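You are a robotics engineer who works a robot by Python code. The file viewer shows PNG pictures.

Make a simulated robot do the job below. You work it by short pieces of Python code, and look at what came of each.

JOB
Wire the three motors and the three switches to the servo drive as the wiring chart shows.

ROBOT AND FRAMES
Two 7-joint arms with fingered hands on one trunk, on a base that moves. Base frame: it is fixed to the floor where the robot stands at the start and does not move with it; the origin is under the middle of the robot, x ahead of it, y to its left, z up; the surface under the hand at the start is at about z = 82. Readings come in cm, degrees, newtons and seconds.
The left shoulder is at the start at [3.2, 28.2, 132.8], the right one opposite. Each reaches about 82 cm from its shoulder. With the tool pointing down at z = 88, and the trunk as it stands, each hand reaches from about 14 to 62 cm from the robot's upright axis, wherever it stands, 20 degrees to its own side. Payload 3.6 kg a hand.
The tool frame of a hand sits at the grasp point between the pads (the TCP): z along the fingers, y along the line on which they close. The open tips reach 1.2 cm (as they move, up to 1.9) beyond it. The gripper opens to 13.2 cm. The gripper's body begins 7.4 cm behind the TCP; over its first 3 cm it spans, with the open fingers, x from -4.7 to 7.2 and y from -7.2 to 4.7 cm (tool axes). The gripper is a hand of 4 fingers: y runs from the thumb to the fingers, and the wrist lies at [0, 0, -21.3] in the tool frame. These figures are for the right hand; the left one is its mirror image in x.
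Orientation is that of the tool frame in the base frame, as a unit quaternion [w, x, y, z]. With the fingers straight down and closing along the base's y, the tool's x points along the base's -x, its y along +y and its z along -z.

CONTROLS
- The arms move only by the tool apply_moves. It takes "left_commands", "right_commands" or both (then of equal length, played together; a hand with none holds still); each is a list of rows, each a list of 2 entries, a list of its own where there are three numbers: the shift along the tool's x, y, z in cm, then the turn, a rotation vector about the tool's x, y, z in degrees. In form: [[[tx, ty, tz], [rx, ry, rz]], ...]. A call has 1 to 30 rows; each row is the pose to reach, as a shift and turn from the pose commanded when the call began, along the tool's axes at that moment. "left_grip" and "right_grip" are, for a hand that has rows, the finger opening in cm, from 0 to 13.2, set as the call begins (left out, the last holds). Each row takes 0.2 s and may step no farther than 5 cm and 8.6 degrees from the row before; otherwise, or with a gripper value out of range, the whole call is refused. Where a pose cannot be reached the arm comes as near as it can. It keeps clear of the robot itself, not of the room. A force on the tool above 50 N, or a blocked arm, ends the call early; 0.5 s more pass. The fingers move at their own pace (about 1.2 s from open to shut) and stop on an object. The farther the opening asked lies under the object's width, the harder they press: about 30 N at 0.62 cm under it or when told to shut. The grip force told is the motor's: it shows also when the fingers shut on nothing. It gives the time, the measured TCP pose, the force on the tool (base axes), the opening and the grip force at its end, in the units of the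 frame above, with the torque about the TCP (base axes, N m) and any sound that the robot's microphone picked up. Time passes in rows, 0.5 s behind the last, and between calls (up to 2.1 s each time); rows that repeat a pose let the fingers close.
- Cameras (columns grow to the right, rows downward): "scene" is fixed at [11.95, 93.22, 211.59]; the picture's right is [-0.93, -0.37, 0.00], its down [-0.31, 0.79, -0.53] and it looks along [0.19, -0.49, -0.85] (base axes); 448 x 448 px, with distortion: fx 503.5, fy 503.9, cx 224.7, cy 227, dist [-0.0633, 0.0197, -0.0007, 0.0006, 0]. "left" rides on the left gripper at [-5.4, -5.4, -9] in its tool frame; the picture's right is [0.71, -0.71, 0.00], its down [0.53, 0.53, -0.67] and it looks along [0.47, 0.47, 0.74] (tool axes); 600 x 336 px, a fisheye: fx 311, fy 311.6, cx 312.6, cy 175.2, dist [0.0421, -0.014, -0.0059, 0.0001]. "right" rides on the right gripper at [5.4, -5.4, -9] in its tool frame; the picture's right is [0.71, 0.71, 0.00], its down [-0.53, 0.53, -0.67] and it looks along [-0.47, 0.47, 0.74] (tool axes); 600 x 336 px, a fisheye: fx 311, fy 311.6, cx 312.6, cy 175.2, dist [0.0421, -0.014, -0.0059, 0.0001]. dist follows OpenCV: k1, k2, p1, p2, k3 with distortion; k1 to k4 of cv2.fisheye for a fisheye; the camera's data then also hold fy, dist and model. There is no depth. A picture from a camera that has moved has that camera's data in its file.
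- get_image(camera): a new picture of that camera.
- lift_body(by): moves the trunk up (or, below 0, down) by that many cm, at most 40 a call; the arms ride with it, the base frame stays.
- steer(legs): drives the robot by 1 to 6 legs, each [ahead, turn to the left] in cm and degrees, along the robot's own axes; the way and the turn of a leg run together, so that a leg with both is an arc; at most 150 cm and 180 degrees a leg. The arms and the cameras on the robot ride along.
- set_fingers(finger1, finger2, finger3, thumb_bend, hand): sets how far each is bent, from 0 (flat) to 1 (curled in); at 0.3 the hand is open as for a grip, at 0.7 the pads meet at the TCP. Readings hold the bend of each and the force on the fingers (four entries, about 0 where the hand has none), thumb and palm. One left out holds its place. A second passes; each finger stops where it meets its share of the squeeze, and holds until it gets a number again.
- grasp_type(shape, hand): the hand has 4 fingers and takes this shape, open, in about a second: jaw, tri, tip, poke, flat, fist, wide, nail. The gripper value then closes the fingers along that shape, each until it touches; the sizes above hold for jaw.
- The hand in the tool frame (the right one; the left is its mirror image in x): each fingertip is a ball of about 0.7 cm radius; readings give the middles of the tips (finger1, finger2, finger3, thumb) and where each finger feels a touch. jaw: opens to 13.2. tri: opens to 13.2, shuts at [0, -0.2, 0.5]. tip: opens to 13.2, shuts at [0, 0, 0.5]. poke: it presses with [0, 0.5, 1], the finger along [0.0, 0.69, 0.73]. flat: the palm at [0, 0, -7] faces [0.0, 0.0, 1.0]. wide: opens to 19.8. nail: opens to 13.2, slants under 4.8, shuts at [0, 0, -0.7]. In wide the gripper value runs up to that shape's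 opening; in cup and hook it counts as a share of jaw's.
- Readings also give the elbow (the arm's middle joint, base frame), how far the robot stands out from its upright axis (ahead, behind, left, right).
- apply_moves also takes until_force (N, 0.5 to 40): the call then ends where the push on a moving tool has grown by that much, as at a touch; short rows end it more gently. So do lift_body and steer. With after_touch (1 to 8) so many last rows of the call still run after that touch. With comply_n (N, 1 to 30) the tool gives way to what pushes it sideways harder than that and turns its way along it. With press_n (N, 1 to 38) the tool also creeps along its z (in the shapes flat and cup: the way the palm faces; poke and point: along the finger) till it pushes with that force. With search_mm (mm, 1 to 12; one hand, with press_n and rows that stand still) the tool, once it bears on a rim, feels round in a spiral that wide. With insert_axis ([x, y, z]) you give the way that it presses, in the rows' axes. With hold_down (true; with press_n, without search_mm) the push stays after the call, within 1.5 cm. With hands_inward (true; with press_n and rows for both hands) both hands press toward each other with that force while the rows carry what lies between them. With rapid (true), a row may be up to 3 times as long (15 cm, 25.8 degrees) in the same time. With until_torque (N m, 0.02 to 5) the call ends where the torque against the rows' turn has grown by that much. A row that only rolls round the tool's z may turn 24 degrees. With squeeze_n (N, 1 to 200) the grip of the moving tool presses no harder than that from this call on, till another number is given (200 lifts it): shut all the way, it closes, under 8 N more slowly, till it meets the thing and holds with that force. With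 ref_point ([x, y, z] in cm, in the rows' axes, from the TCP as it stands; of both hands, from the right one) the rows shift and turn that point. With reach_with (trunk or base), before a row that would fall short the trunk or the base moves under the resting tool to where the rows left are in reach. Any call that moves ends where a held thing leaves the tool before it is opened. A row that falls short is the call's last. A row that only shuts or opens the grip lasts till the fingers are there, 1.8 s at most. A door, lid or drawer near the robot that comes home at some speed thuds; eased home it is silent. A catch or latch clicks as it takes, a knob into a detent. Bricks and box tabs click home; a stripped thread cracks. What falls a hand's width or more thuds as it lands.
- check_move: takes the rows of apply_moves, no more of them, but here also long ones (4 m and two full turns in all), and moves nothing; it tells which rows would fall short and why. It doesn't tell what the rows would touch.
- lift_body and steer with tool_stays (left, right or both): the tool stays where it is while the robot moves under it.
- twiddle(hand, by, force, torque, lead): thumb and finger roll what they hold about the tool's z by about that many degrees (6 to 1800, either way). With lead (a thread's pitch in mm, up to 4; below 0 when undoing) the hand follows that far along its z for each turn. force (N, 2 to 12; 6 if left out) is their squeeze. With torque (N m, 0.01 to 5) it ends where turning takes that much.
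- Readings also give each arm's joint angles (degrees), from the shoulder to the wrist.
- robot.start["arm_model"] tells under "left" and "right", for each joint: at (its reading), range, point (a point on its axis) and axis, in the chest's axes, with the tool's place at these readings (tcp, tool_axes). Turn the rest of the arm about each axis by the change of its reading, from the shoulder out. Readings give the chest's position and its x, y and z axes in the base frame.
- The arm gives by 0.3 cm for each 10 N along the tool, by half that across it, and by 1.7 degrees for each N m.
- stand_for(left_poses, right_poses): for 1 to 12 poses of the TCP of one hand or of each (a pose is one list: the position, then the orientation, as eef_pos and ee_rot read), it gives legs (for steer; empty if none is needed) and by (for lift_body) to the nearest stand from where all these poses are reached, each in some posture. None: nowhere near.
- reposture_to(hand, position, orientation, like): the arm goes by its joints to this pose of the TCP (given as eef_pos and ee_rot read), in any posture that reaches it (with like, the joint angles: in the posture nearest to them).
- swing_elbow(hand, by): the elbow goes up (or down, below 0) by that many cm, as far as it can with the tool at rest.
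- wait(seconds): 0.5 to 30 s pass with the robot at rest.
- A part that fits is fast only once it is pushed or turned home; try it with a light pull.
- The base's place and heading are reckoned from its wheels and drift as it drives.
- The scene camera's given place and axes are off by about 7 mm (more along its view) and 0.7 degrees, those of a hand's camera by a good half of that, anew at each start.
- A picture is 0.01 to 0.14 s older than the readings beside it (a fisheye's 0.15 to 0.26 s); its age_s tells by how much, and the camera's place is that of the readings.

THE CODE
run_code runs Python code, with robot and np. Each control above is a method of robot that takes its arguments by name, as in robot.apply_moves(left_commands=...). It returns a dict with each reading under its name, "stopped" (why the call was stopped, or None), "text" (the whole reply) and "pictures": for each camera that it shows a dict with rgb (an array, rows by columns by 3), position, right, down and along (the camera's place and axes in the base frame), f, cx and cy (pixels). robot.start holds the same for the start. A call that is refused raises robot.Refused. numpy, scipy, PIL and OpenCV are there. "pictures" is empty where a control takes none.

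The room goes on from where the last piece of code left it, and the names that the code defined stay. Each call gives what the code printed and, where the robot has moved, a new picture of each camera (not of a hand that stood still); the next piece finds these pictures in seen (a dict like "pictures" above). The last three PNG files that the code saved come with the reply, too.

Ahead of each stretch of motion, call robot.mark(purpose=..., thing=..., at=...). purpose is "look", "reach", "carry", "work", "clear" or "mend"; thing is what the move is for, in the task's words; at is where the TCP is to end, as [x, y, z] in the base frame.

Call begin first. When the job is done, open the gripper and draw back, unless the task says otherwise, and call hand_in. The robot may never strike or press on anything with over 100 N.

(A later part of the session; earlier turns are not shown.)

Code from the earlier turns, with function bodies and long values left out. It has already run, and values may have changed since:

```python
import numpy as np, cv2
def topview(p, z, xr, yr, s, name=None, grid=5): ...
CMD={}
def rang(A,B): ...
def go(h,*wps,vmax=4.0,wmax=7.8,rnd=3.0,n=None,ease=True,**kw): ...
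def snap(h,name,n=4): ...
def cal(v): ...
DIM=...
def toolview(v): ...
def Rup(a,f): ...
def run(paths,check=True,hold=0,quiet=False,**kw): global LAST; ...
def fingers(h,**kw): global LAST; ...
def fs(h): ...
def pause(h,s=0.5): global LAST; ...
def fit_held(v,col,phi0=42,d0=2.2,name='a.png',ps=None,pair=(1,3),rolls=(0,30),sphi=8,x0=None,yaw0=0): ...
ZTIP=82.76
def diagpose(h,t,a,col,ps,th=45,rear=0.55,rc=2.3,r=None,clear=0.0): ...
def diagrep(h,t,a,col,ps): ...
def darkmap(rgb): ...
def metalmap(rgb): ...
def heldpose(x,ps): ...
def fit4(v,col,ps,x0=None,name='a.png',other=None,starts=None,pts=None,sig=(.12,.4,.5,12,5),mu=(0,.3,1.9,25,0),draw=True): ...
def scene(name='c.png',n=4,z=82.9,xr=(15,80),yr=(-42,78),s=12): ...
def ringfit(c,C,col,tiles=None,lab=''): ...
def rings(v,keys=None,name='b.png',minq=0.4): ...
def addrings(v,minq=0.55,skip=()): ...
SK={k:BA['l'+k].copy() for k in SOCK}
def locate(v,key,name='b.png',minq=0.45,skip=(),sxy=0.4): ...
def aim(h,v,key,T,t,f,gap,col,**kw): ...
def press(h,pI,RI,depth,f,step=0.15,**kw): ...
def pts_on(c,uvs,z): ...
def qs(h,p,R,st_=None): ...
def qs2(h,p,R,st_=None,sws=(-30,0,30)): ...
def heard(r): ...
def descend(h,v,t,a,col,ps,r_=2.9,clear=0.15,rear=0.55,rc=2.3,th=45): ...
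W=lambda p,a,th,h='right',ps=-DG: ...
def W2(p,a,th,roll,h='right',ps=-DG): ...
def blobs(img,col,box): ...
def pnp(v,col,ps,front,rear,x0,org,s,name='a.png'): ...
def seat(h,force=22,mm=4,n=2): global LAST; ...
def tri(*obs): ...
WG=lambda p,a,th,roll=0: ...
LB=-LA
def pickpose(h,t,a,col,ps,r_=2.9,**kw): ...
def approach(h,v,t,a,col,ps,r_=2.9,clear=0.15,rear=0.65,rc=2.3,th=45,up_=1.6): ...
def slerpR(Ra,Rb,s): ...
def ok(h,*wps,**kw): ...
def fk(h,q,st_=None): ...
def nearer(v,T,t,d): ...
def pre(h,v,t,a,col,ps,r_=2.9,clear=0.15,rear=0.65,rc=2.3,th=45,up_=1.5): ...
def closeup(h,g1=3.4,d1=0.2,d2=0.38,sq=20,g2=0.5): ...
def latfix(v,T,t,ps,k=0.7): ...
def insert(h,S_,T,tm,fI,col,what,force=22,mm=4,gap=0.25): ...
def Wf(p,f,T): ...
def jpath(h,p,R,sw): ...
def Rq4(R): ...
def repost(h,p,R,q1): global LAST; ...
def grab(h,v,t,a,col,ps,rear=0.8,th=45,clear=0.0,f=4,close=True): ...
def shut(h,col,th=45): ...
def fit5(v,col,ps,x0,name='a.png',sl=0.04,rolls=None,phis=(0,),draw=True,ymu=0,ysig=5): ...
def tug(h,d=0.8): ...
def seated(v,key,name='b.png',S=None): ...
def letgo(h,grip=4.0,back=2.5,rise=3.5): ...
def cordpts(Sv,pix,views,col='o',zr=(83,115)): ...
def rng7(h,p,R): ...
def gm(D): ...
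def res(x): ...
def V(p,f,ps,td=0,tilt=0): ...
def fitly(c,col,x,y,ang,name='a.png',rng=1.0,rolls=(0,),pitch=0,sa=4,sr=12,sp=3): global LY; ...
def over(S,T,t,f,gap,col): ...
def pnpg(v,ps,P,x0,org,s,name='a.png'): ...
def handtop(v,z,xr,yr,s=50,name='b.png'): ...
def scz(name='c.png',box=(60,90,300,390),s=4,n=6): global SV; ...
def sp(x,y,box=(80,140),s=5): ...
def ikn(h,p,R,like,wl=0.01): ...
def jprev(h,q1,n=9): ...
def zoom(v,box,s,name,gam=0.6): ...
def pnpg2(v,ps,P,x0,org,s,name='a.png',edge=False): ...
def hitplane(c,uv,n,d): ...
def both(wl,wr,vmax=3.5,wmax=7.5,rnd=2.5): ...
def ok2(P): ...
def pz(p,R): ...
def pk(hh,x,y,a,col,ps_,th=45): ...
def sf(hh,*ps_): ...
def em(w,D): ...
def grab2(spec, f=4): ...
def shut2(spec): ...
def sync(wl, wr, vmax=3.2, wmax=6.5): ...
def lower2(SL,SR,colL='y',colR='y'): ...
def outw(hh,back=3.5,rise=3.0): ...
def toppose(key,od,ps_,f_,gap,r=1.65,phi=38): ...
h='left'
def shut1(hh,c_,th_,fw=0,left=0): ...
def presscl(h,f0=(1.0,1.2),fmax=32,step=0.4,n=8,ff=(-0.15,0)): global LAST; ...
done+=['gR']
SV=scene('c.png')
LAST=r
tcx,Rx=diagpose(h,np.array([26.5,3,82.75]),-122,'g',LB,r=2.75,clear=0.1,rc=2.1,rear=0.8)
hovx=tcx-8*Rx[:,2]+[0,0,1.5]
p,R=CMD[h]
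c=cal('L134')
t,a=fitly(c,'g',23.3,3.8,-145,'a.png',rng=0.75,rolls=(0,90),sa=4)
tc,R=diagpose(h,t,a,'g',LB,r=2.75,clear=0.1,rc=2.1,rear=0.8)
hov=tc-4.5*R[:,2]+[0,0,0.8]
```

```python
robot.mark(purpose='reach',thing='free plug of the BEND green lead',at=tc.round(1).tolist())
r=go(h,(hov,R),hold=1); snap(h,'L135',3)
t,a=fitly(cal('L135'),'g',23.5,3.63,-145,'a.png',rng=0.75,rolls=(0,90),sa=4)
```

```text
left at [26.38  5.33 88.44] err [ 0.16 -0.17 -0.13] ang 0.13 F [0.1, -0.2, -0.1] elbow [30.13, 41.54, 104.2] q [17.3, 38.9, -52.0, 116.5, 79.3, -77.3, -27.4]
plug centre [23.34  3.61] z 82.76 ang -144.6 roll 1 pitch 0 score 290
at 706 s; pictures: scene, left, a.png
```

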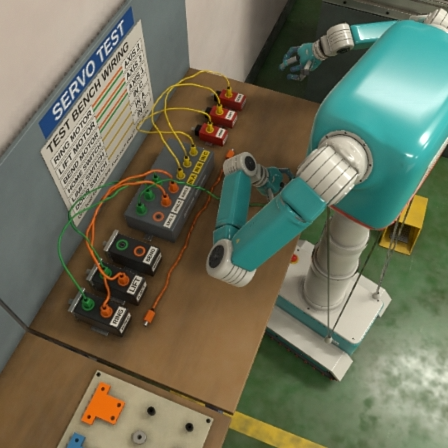

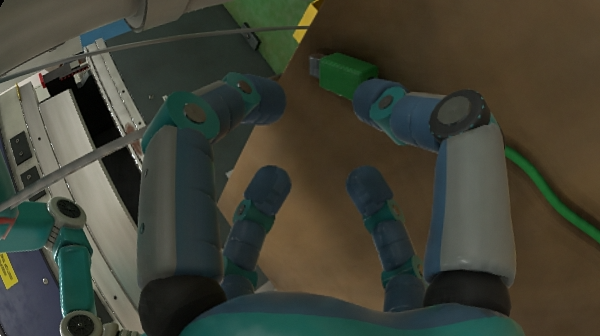

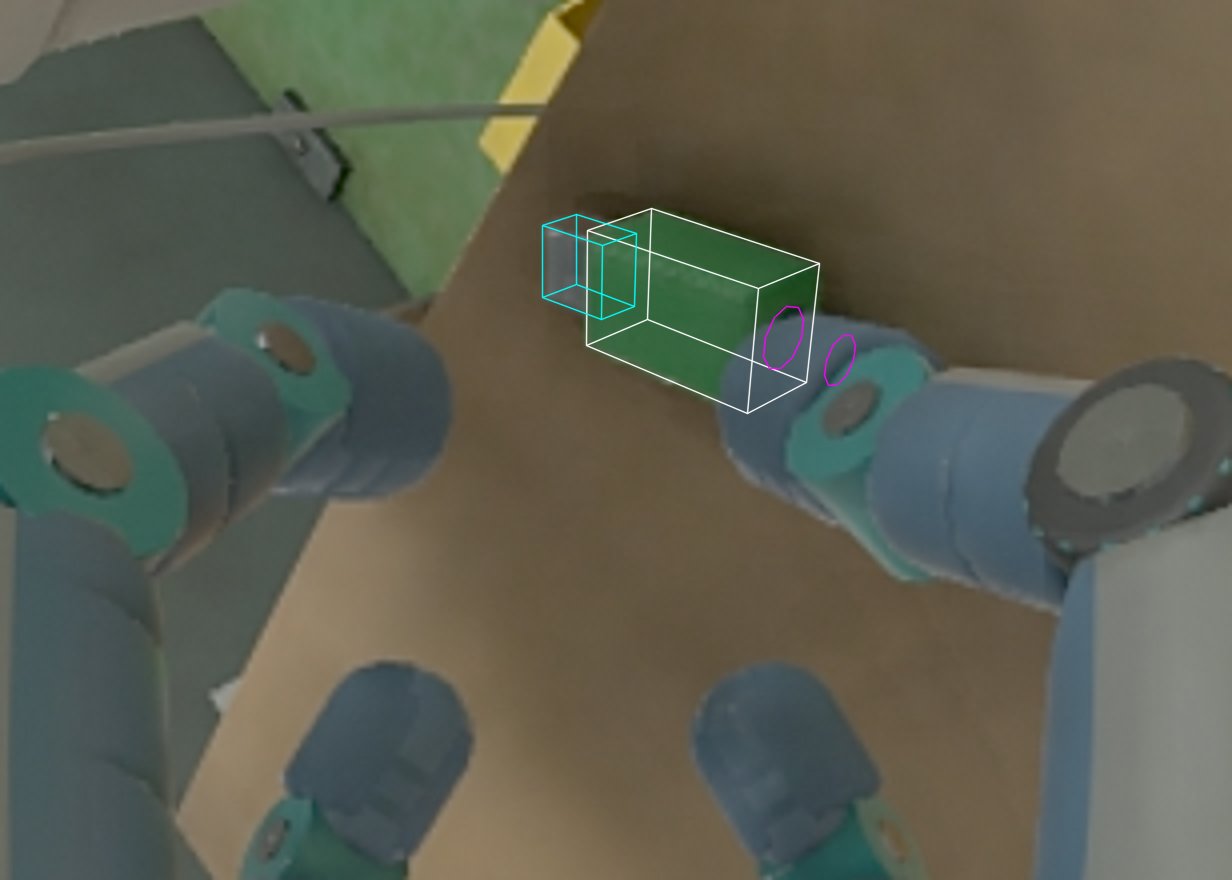

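```python
grab2({'left':('L135',t,a,'g',LB,45,np.zeros(3))})
```

```text
left tips z [85.59 85.51 82.79 83.  ] F [-0.9, -0.3, 0.4] None
plug centre [23.4   3.63] z 82.81 ang -147.8 roll 3 pitch 1 score 417
rear tips from rear end 0.75, plug left of middle by 0.12, heading off -3.1
at 708 s; pictures: scene, left, a.png
```

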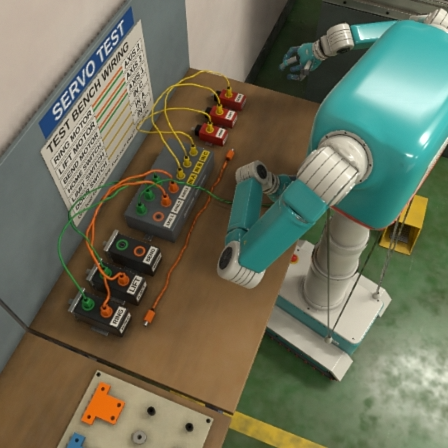

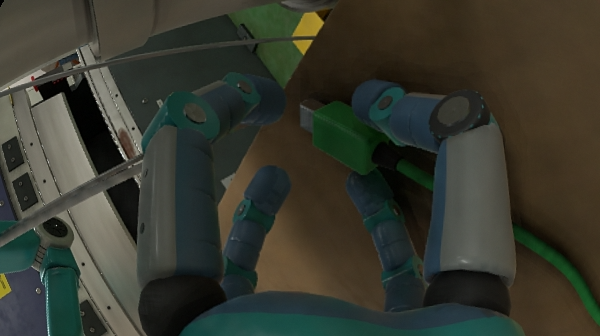

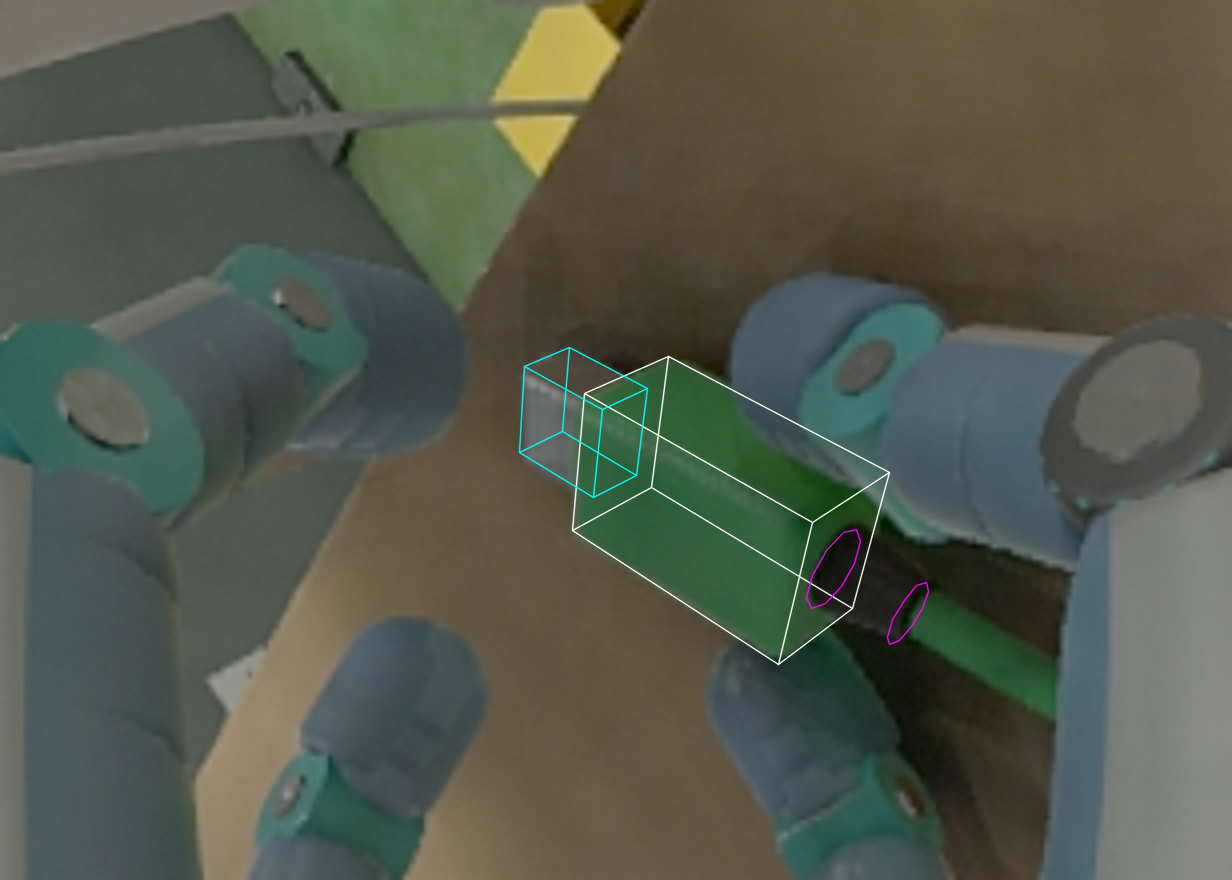

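```python
shut1(h,'g',45,0,0.08)
robot.mark(purpose='carry',thing='green plug to the BEND motor',at=[63.3,39.0,93.9])
p,R=CMD[h]
r=go(h,(p+[0.2,0.15,1.5],R),(p+[2.0,1.3,5.0],R),vmax=1.6); fs(h)
snap(h,'L136',3); zoom('L136',(275,75,395,195),9,'a.png')
tp=np.array(LAST[h+'_fingertips']); lo_=tp[np.argsort(tp@np.array(LB))[:2]]; print('gap',np.linalg.norm(lo_[0]-lo_[1]))
```

```text
t 708.8 bend [0.73, 0.74, 0.64, 0.61] ff [0.0, 0.0, 20.1, 0.0, 20.0, 0.0] tips [[-0.63, 0.0, -0.32], [0.04, 0.48, -0.24], [1.79, -0.02, 0.26], [-0.02, -1.83, 0.31]] touch [None, None, [1.5, -0.4, 0.56], [0.25, -1.47, 0.37]] F [-1.0, 0.1, -0.7]
t 709.3 bend [0.73, 0.74, 0.64, 0.61] ff [0.1, 0.0, 19.2, 0.1, 19.3, 0.0] tips [[-0.52, -0.06, -0.23], [0.04, 0.48, -0.24], [1.79, -0.02, 0.26], [-0.02, -1.83, 0.31]] touch [None, None, [1.53, -0.31, 0.51], [0.14, -1.59, 0.34]] F [0.3, -0.7, -0.1]
left at [25.42  4.96 89.16] err [ 0.02 -0.05 -0.07] ang 0.07 F [-0.4, 0.2, -0.4] elbow [29.79, 41.57, 104.09] q [16.7, 38.4, -51.8, 118.7, 78.1, -77.7, -24.8]
t 710.8 bend [0.73, 0.74, 0.64, 0.61] ff [0.0, 0.0, 19.3, 0.1, 19.3, 0.0] tips [[-0.52, -0.06, -0.23], [0.04, 0.48, -0.24], [1.79, -0.02, 0.26], [-0.02, -1.83, 0.31]] touch [None, None, [1.54, -0.33, 0.51], [0.25, -1.61, 0.3]] F [-0.4, 0.2, -0.4]
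gap 2.5602148347355542
at 711 s; pictures: scene, left, a.png
```

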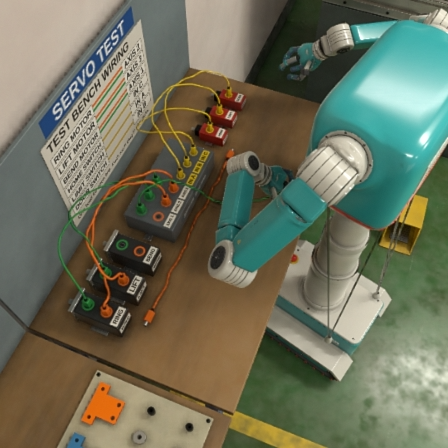

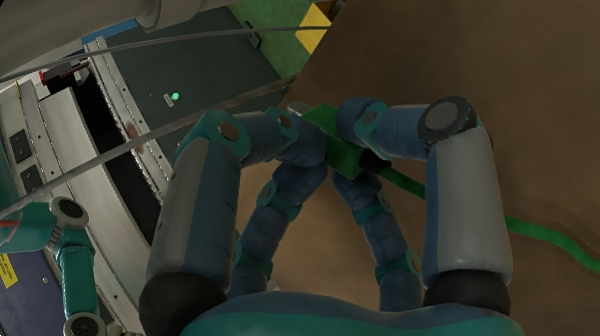

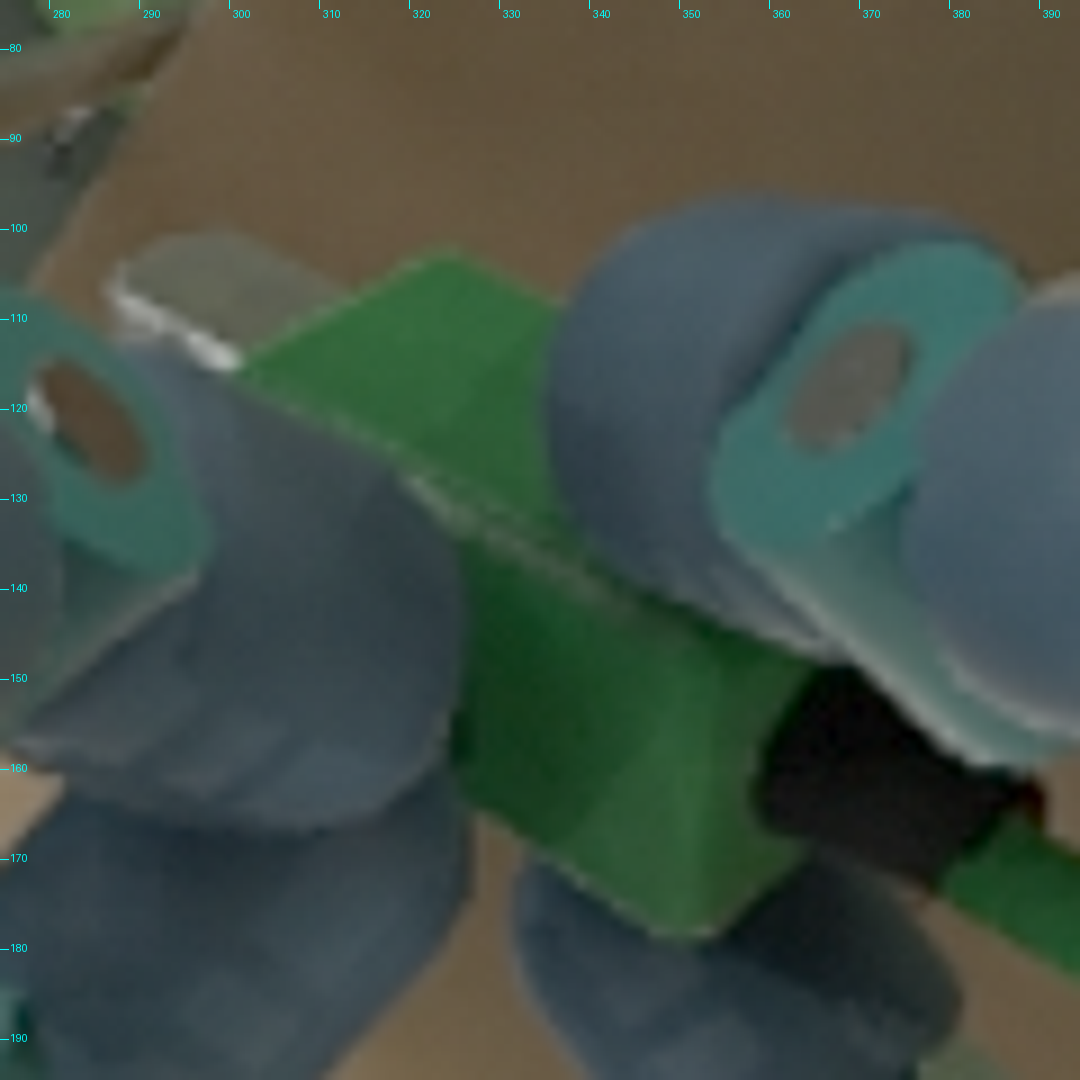

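```python
P_=dict(fbn=(452,243),ftn=(222,372),rtn=(690,645),rtf=(682,952),pbn=(222,228),ptn=(100,288))
T,tt,xh=pnpg2('L136',LB,P_,[0,0.9,1.6,4.0,0,0],(275,75),9,'a.png')
for f in (90,-90,0,180):
    pE,RE=over(SK['gB']+[0,0,0],T,tt,f,2.0,'g'); print(f,pE.round(2),RE[:,2].round(2),'cam',(pE+RE@[-5.4,-5.4,-9]).round(1),'wrist',(pE+RE@[0,0,-21.3]).round(1),rng7(h,pE,RE))
print(SK)
```

```text
res [-1.9 -0.7 -1.1 -1.9  0.5 -0.1  0.4  1.3  0.5  0.7  1.6  0.4 -0.7 -0.1
 -1.1] phi 41.8 yaw -0.3 roll -4.3
tip [-0.76  0.81  2.96]
90 [63.23 39.09 93.84] [ 0.04  0.67 -0.74] cam [ 55.2  33.6 100.6] wrist [ 62.3  24.9 109.7] d51 sw -30..60 j7 -20..10
-90 [63.43 41.37 93.84] [-0.04 -0.67 -0.74] cam [ 71.4  46.8 100.6] wrist [ 64.3  55.5 109.7] d60 sw -40..80 j7 93..109
0 [63.23 39.09 93.84] [ 0.04  0.67 -0.74] cam [ 55.2  33.6 100.6] wrist [ 62.3  24.9 109.7] d51 sw -30..60 j7 -20..10
180 [63.43 41.37 93.84] [-0.04 -0.67 -0.74] cam [ 71.4  46.8 100.6] wrist [ 64.3  55.5 109.7] d60 sw -40..80 j7 93..109
{'C': array([57.74703484,  2.88566578, 88.92831545]), 'B': array([57.74720519,  7.71062925, 88.92799287]), 'A': array([57.76851423, 12.52429863, 88.9257341 ]), 'o3': array([57.7863874 , 17.65594747, 88.92920557]), 'o2': array([57.80822256, 22.90561274, 88.9275711 ]), 'o1': array([57.83023075, 28.12755432, 88.92987109]), 'g3': array([63.23135676, 17.63383544, 88.92757274]), 'g2': array([63.25208251, 22.88260703, 88.9271912 ]), 'g1': array([63.27807461, 28.12146102, 88.92938232]), 'oB': array([57.91172413, 40.28691663, 88.89592729]), 'gB': array([63.32937082, 40.2288223 , 88.89504295]), 'oL': array([57.96464643, 49.84139834, 88.8952099 ]), 'gL': array([63.41762927, 49.82035332, 88.89495737]), 'oR': array([57.98876234, 59.44412952, 88.89555094]), 'gR': array([63.452323  , 59.41869415, 88.89522672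]), 'HOME': array([ 57.66629557, -10.05696788,  85.98941552]), 'LIMIT': array([ 57.64048789, -18.56220641,  85.98928919]), 'DOOR': array([ 57.6297483 , -27.21354512,  85.98935236])}
at 711 s; pictures: a.png
```

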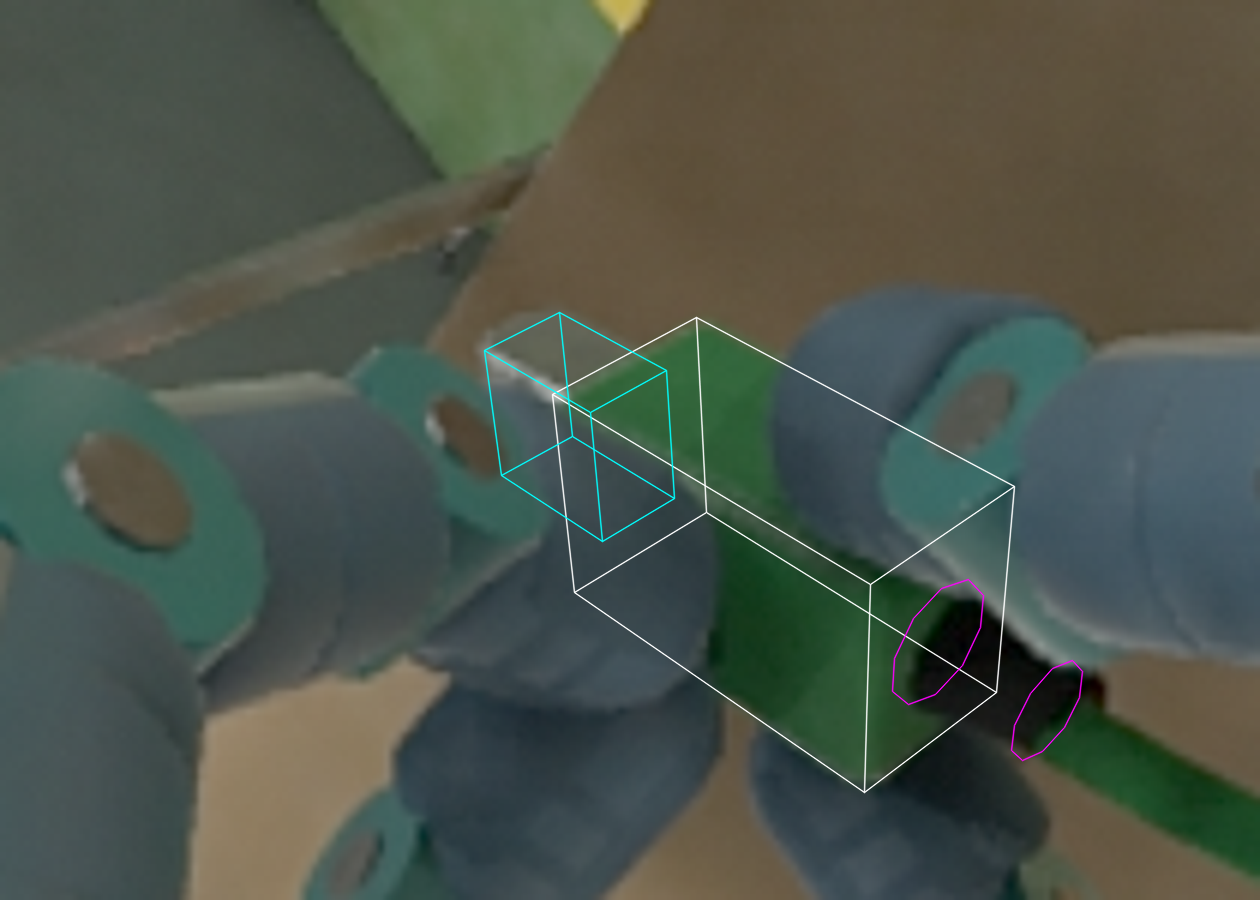

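```python
f=90
pE,RE=over(SK['gB']+[-0.05,-0.05,0],T,tt,f,2.0,'g')
w1=V((33,13,97),38,LB,-142,20); w2=V((41,30,104),35,LB); w3=V((49,41,103),50,LB,50,18)
w4=Wf((58,40.5,99),75,T)
print(ok(h,w1,w2,w3,w4,(pE+[0,0,1.5],RE),(pE,RE)))
robot.mark(purpose='carry',thing='green plug to the BEND motor',at=pE.round(1).tolist())
r=go(h,w1,w2,w3); fs(h)
scz('c.png',box=(40,110,280,350),s=4)
```

```text
every row is in reach
left at [ 48.95  40.9  103.03] err [-0.05 -0.1   0.03] ang 0.28 F [-0.2, -0.8, -0.5] elbow [26.89, 56.54, 132.27] q [7.7, 98.9, -23.2, 129.9, 68.8, -77.5, -24.6]
t 714.3 bend [0.73, 0.74, 0.65, 0.61] ff [0.0, 0.0, 20.4, 0.0, 20.4, 0.1] tips [[-0.52, -0.06, -0.23], [0.04, 0.48, -0.24], [1.79, 0.05, 0.28], [-0.02, -1.83, 0.31]] touch [None, None, [1.49, -0.31, 0.47], [0.23, -1.58, 0.28]] F [-0.2, -0.8, -0.5]
at 714 s; pictures: scene, left, c.png
```

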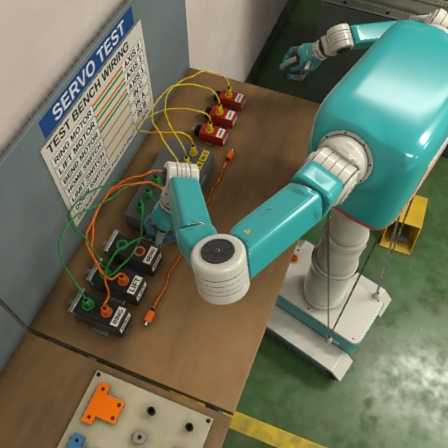

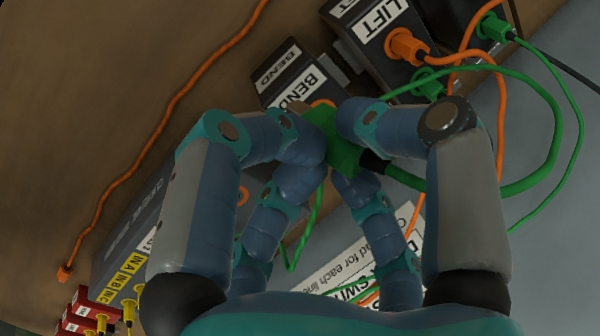

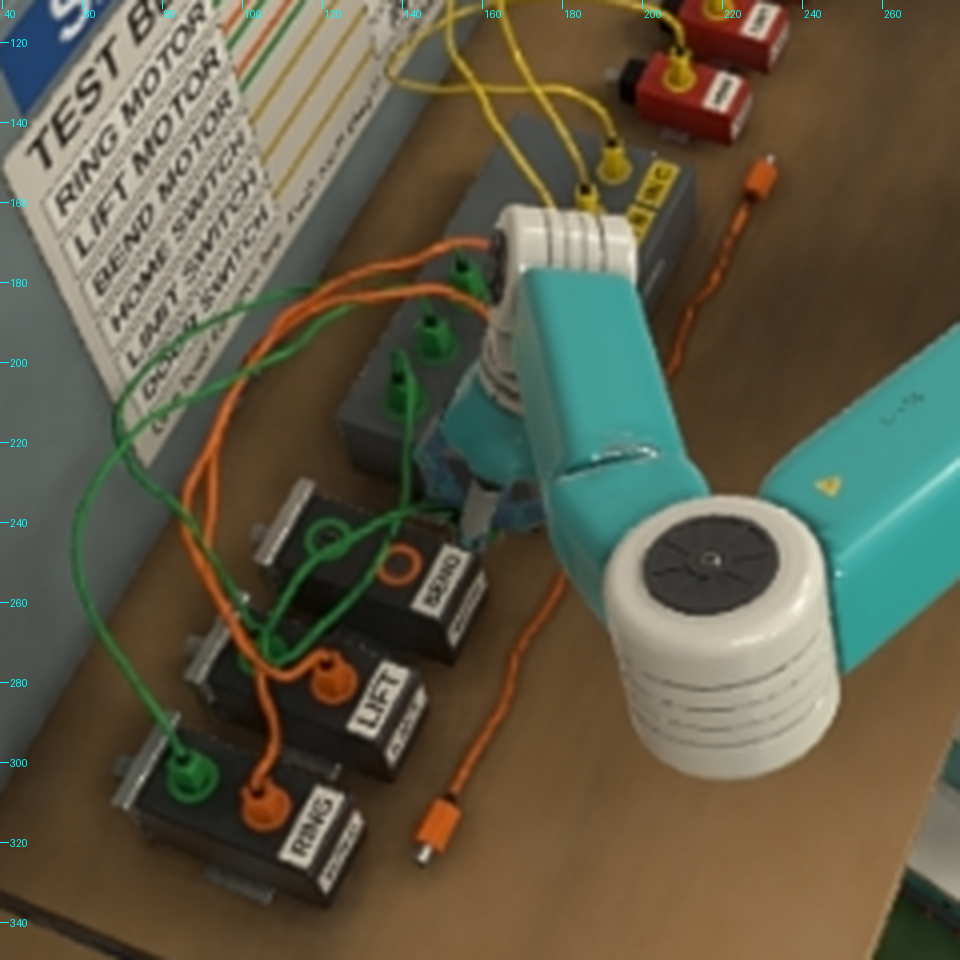

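```python
snap(h,'L137',3); zoom('L137',(200,0,600,336),3,'a.png')
```

```text
at 714 s; pictures: a.png
```

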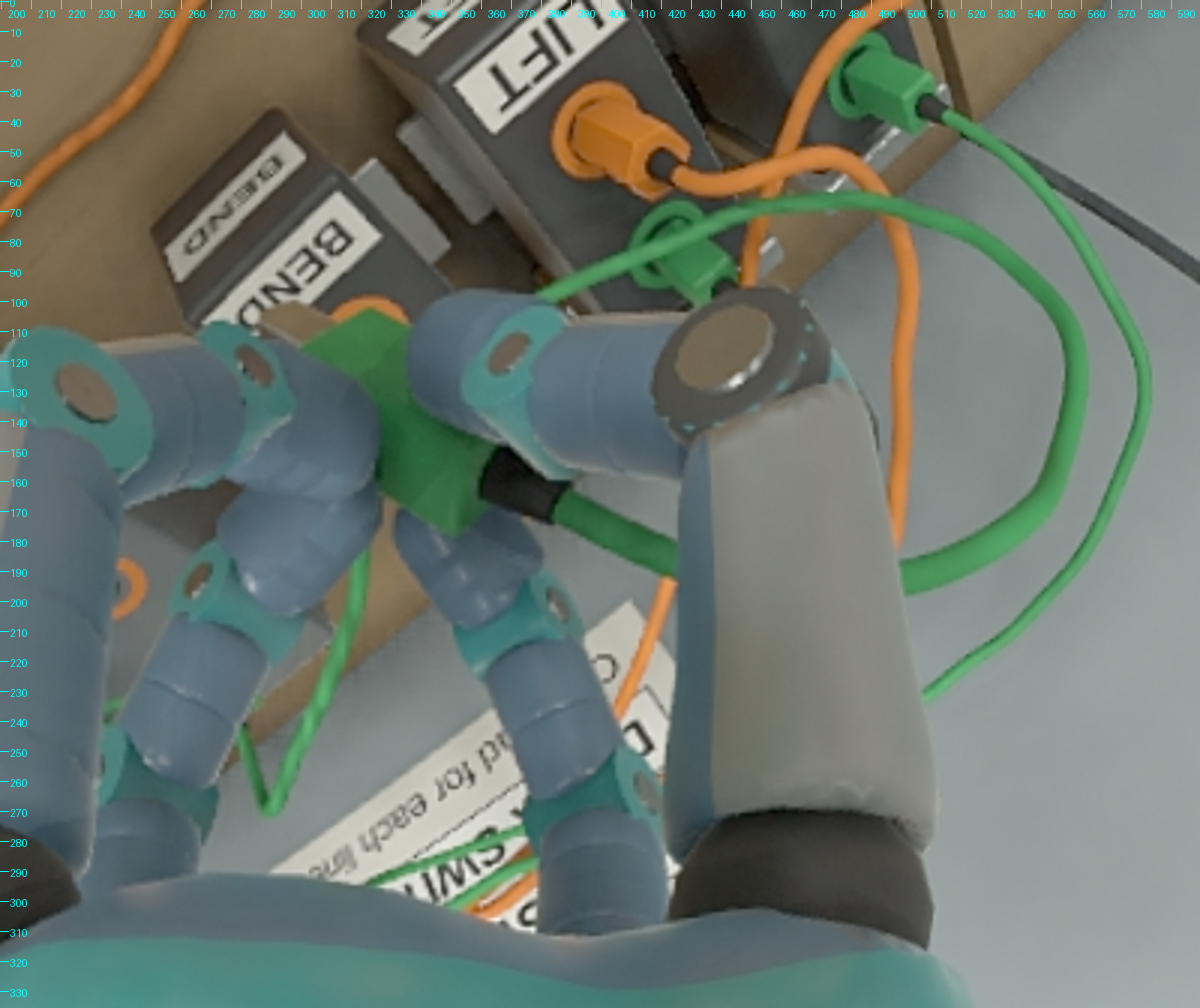

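```python
def sp_(X,Y): return (40+X/4-0.5,110+Y/4-0.5)
pix=[sp_(*x) for x in [(400,358),(408,385),(411,420),(409,460),(403,505),(388,555),(360,595),(325,630),(290,658),(268,660),(268,620),(295,575),(340,545),(385,520),(430,510)]]
cordpts(SV,pix,['L137'],'g',(86,118))
pix=[sp_(*x) for x in [(300,670),(262,660),(230,610),(195,545),(188,500),(210,470),(230,405),(270,335),(330,300),(400,290)]]
cordpts(SV,pix,['L137'],'o',(88,118))
```

```text
(139.5, 199.0) [[[62.6, 28.5, 95.5], [61.8, 29.4, 97.2]]]
(141.5, 205.75) [[[60.1, 31.5, 97.8], [57.5, 34.7, 103.7]]]
(142.25, 214.5) [[[58.7, 33.9, 97.8], [55.6, 37.8, 105.2], [55.3, 38.2, 106.0]]]
(141.75, 224.5) [[[57.8, 36.3, 96.8], [53.2, 42.0, 108.3]]]
(140.25, 235.75) [[[56.2, 40.1, 98.0], [53.8, 42.9, 104.0], [52.0, 45.1, 108.8]]]
(136.5, 248.25) [[[58.7, 40.1, 89.5], [51.8, 47.9, 107.5], [51.5, 48.3, 108.2]]]
(129.5, 258.25) [[[57.6, 45.1, 93.2], [55.7, 47.1, 98.2], [53.1, 49.9, 105.0]]]
(120.75, 267.0) [[[58.0, 48.8, 94.8], [55.5, 51.2, 101.0], [54.5, 52.2, 103.8]]]
(112.0, 274.0) [[[60.9, 49.9, 90.5], [60.0, 50.7, 92.8], [59.7, 51.0, 93.5]]]
(106.5, 274.5) [[[62.4, 50.4, 90.0], [59.1, 53.2, 98.0], [57.6, 54.4, 101.5]]]
(106.5, 264.5) [[[63.0, 48.5, 92.0], [58.3, 52.6, 103.0], [57.7, 53.1, 104.2]]]
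(113.25, 253.25) [[[57.2, 50.2, 105.2], [56.7, 50.7, 106.5]]]
(124.5, 245.75) [[[55.0, 48.0, 106.8], [54.6, 48.5, 107.8]]]
(135.75, 239.5) [[[57.5, 40.7, 96.0], [57.1, 41.2, 97.2], [56.8, 41.6, 98.0]]]
(147.0, 237.0) [[[53.4, 41.0, 100.5], [52.1, 42.6, 104.0], [50.1, 45.1, 109.2]]]
(114.5, 277.0) [[[60.5, 49.9, 89.0], [59.7, 50.6, 91.0], [58.3, 51.9, 94.5]]]
(105.0, 274.5) [[[61.9, 51.4, 92.2], [59.9, 53.0, 97.0]]]
(97.0, 262.0) [[[62.8, 51.2, 98.5]]]
(88.25, 245.75) [[[66.3, 48.6, 100.2]]]
(86.5, 234.5) [[]]
(92.0, 227.0) [[[70.7, 41.1, 95.0]]]
(97.0, 210.75) [[]]
(107.0, 193.25) [[[69.1, 33.0, 101.0]]]
(122.0, 184.5) [[]]
(139.5, 182.0) [[]]
at 714 s; pictures: none, as the robot has not moved
```

```python
w4=Wf((50.5,40.5,96.5),72,T); w5=Wf((57,39.6,95.3),88,T)
print(ok(h,w4,w5,(pE+[0,0,0.8],RE)))
r=go(h,w4,w5,(pE+[0,0,0.8],RE),vmax=2.6,hold=1); fs(h)
snap(h,'L138',3); zoom('L138',(275,75,395,195),9,'a.png')
scz('c.png',box=(40,110,280,350),s=4)
```

```text
every row is in reach
left at [63.24 38.96 94.57] err [ 0.06 -0.08 -0.07] ang 0.16 F [-0.6, -0.2, -1.2] elbow [41.68, 43.38, 118.17] q [46.9, 56.2, -58.5, 80.8, 42.3, -105.7, -2.8]
t 717.2 bend [0.73, 0.74, 0.65, 0.61] ff [0.1, 0.0, 22.8, 0.0, 22.8, 0.1] tips [[-0.52, -0.06, -0.23], [0.04, 0.48, -0.24], [1.79, 0.05, 0.28], [-0.02, -1.83, 0.31]] touch [None, None, [1.54, -0.37, 0.42], [0.2, -1.62, 0.33]] F [-0.6, -0.2, -1.2]
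at 717 s; pictures: scene, left, a.png, c.png
```

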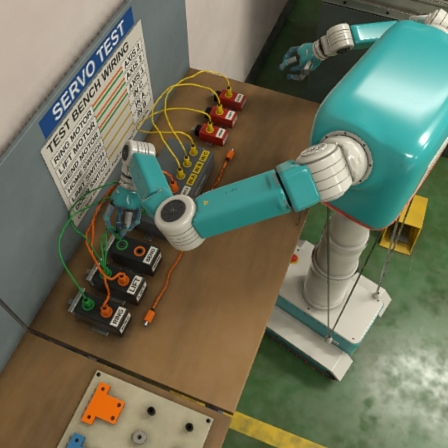

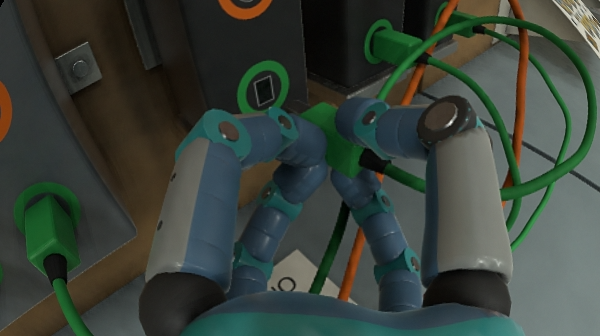

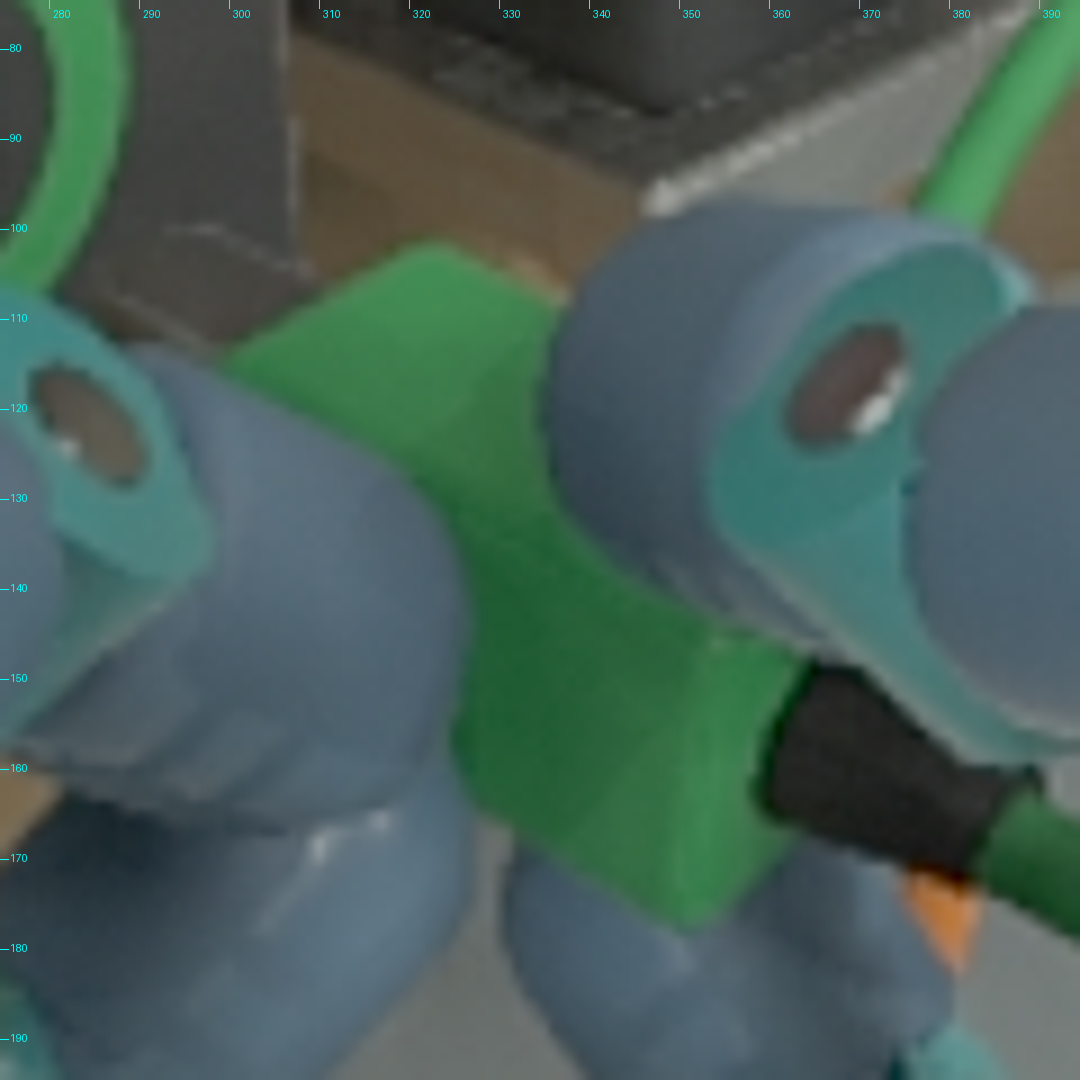

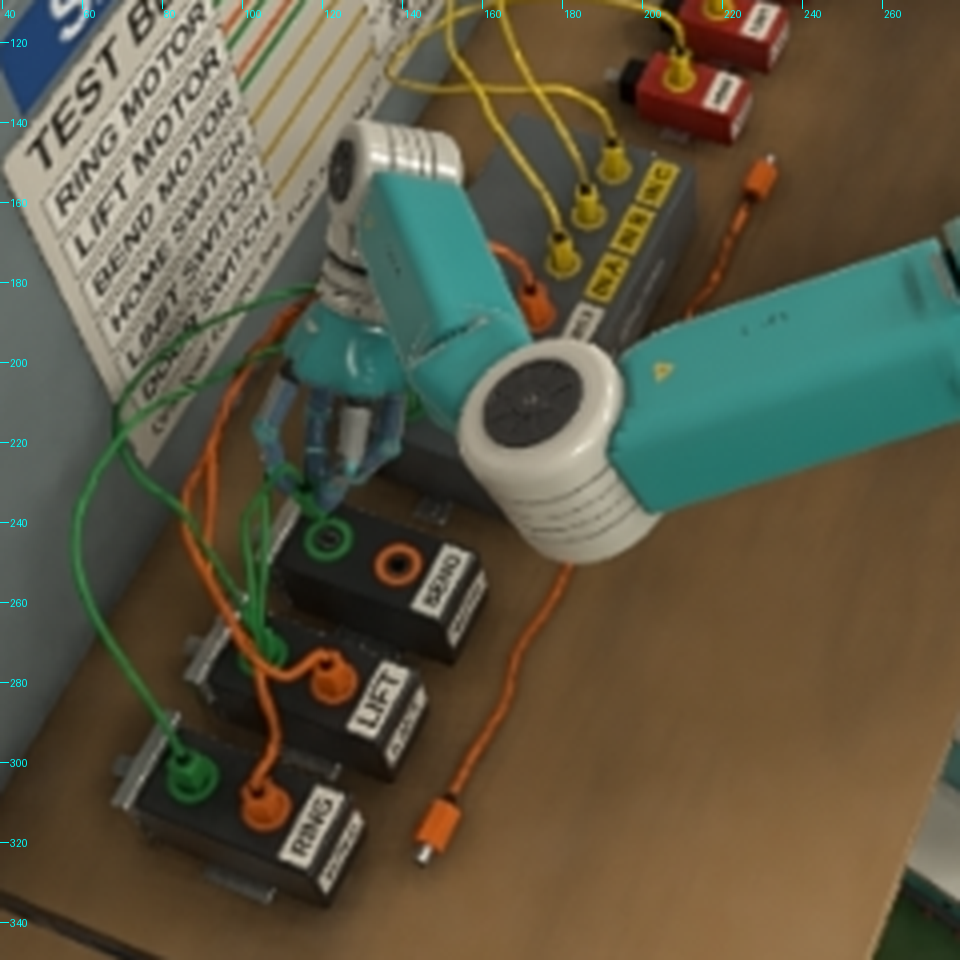

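```python
P_=dict(fbn=(436,236),ftn=(208,366),rtn=(698,632),rtf=(688,938),pbn=(208,224),boot=(1003,838))
T,tt,xh=pnpg2('L138',LB,P_,xh,(275,75),9,'a.png')
p,R,S_=aim(h,'L138','gB',T,tt,f,0.4,'g',skip=done)
print(p,S_,CMD[h][0],rang(R,CMD[h][1]))
```

```text
res [-1.2 -0.6  0.1 -1.4  0.6  0.2  0.7  1.5  0.8  0.8 -1.6 -1.  -0.2 -0.1
 -1.2] phi 43.4 yaw -0.3 roll -4.6
tip [-0.8   0.84  2.97]
gB off [-0.19  0.05  0.  ] r 1.615 1.097 q 0.77
shift [-0.12  0.12 -0.12] cost 0.5
tip - socket [ 0.11 -0.27  2.81] tilt 1.5 [-0.2 -1.4]
[63.06586491 39.21614876 92.1792788 ] [63.17032945 40.40386129 88.82494757] [63.19896459 39.01569728 94.61788525] 1.55430339275306
at 717 s; pictures: a.png, b.png
```

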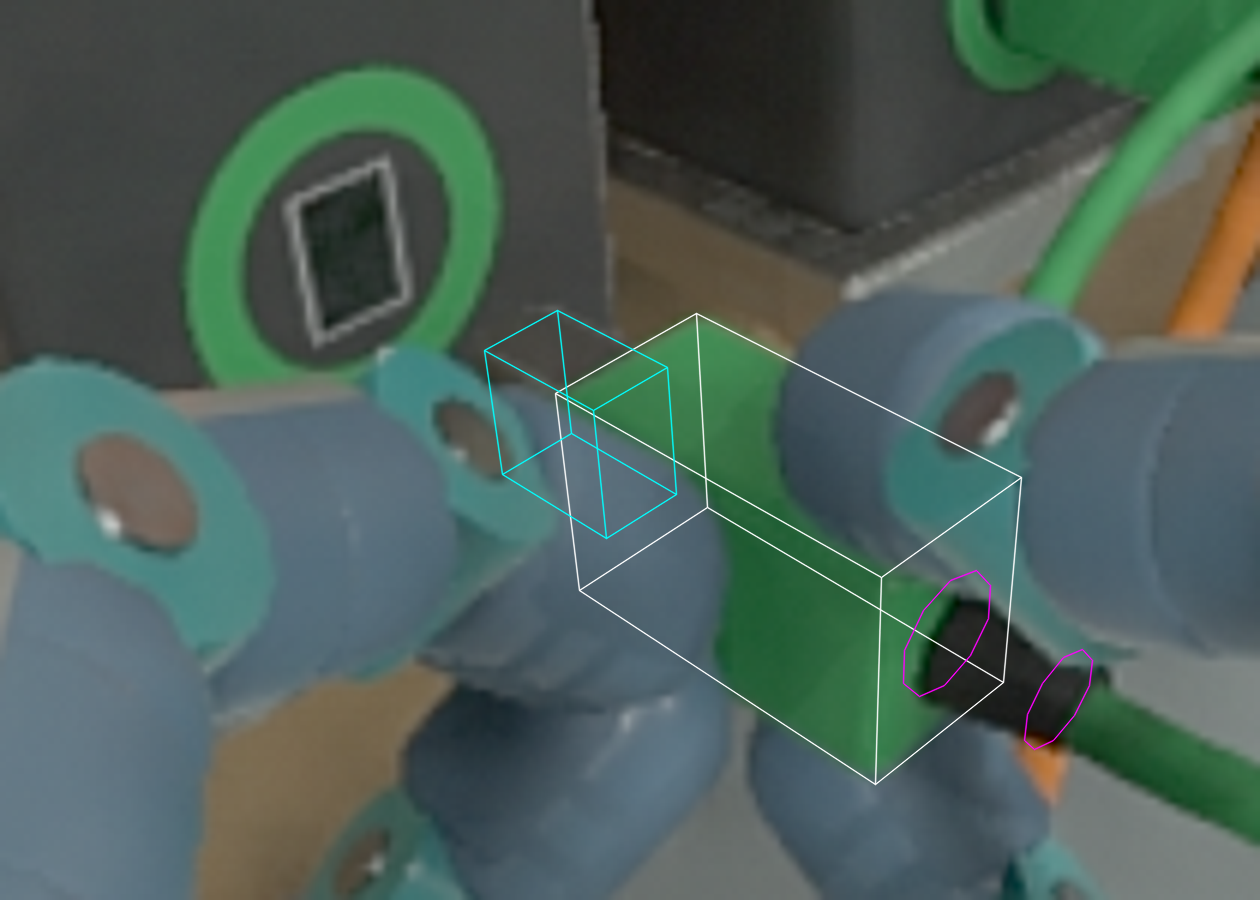

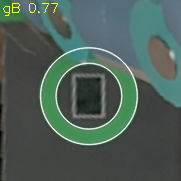

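```python
r=insert(h,S_,T,tt,f,'g','green plug into the BEND motor',force=24)
```

```text
[63.12 39.19 90.43] moved [ 0.05 -0.04 -1.59] stopped stopped in row 2 (left hand): it sank and bears again, or is held from two sides; the commanded pose is now the measured one
t 723.2 bend [0.73, 0.74, 0.65, 0.61] ff [0.0, 0.0, 21.8, 0.0, 24.7, 0.1] tips [[-0.52, -0.06, -0.23], [0.04, 0.48, -0.24], [1.79, 0.05, 0.28], [-0.02, -1.83, 0.31]] touch [None, None, [1.5, -0.27, 0.5], [0.23, -1.53, 0.32]] F [-4.0, -2.3, 8.0]
HEARD heard: snap
at 724 s; pictures: scene, left
```

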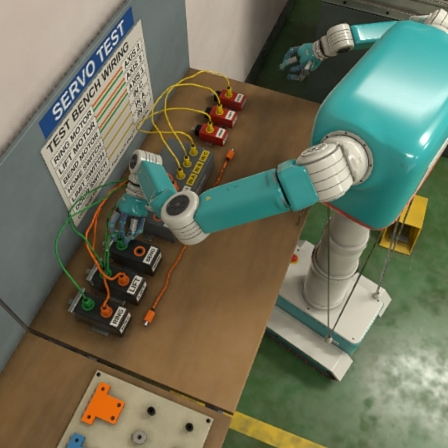

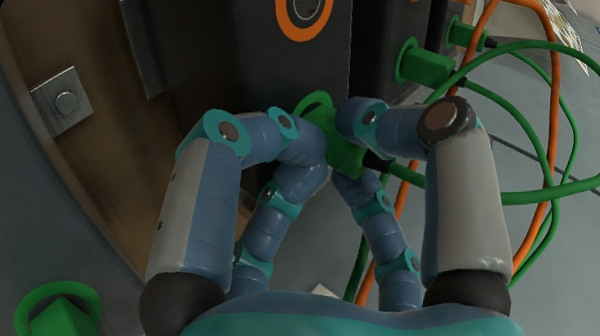

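```python
done.append('gB')
print(DIM,ZTIP)
topview(cal('L137'),88.9,(42,62),(30,62),30,'a.png')
q=scene('b.png',n=8,z=88.9,xr=(40,72),yr=(-12,68),s=18)
topview(q,82.1,(40,72),(-12,68),18,'c.png')
```

```text
{'o': {'L': 2.98, 'R': 1.095, 'pin': 1.2, 'pr': 0.55, 'h': 0.95}, 'y': {'L': 3.0, 'R': 0.85, 'pin': 1.2, 'pr': 0.4, 'h': 0.735}, 'g': {'L': 2.92, 'W': 1.76, 'T': 1.34, 'pin': 1.2, 'pw': 1.15, 'pt': 0.72, 'h': 0.69}} 82.76
at 730 s; pictures: a.png, b.png, c.png
```

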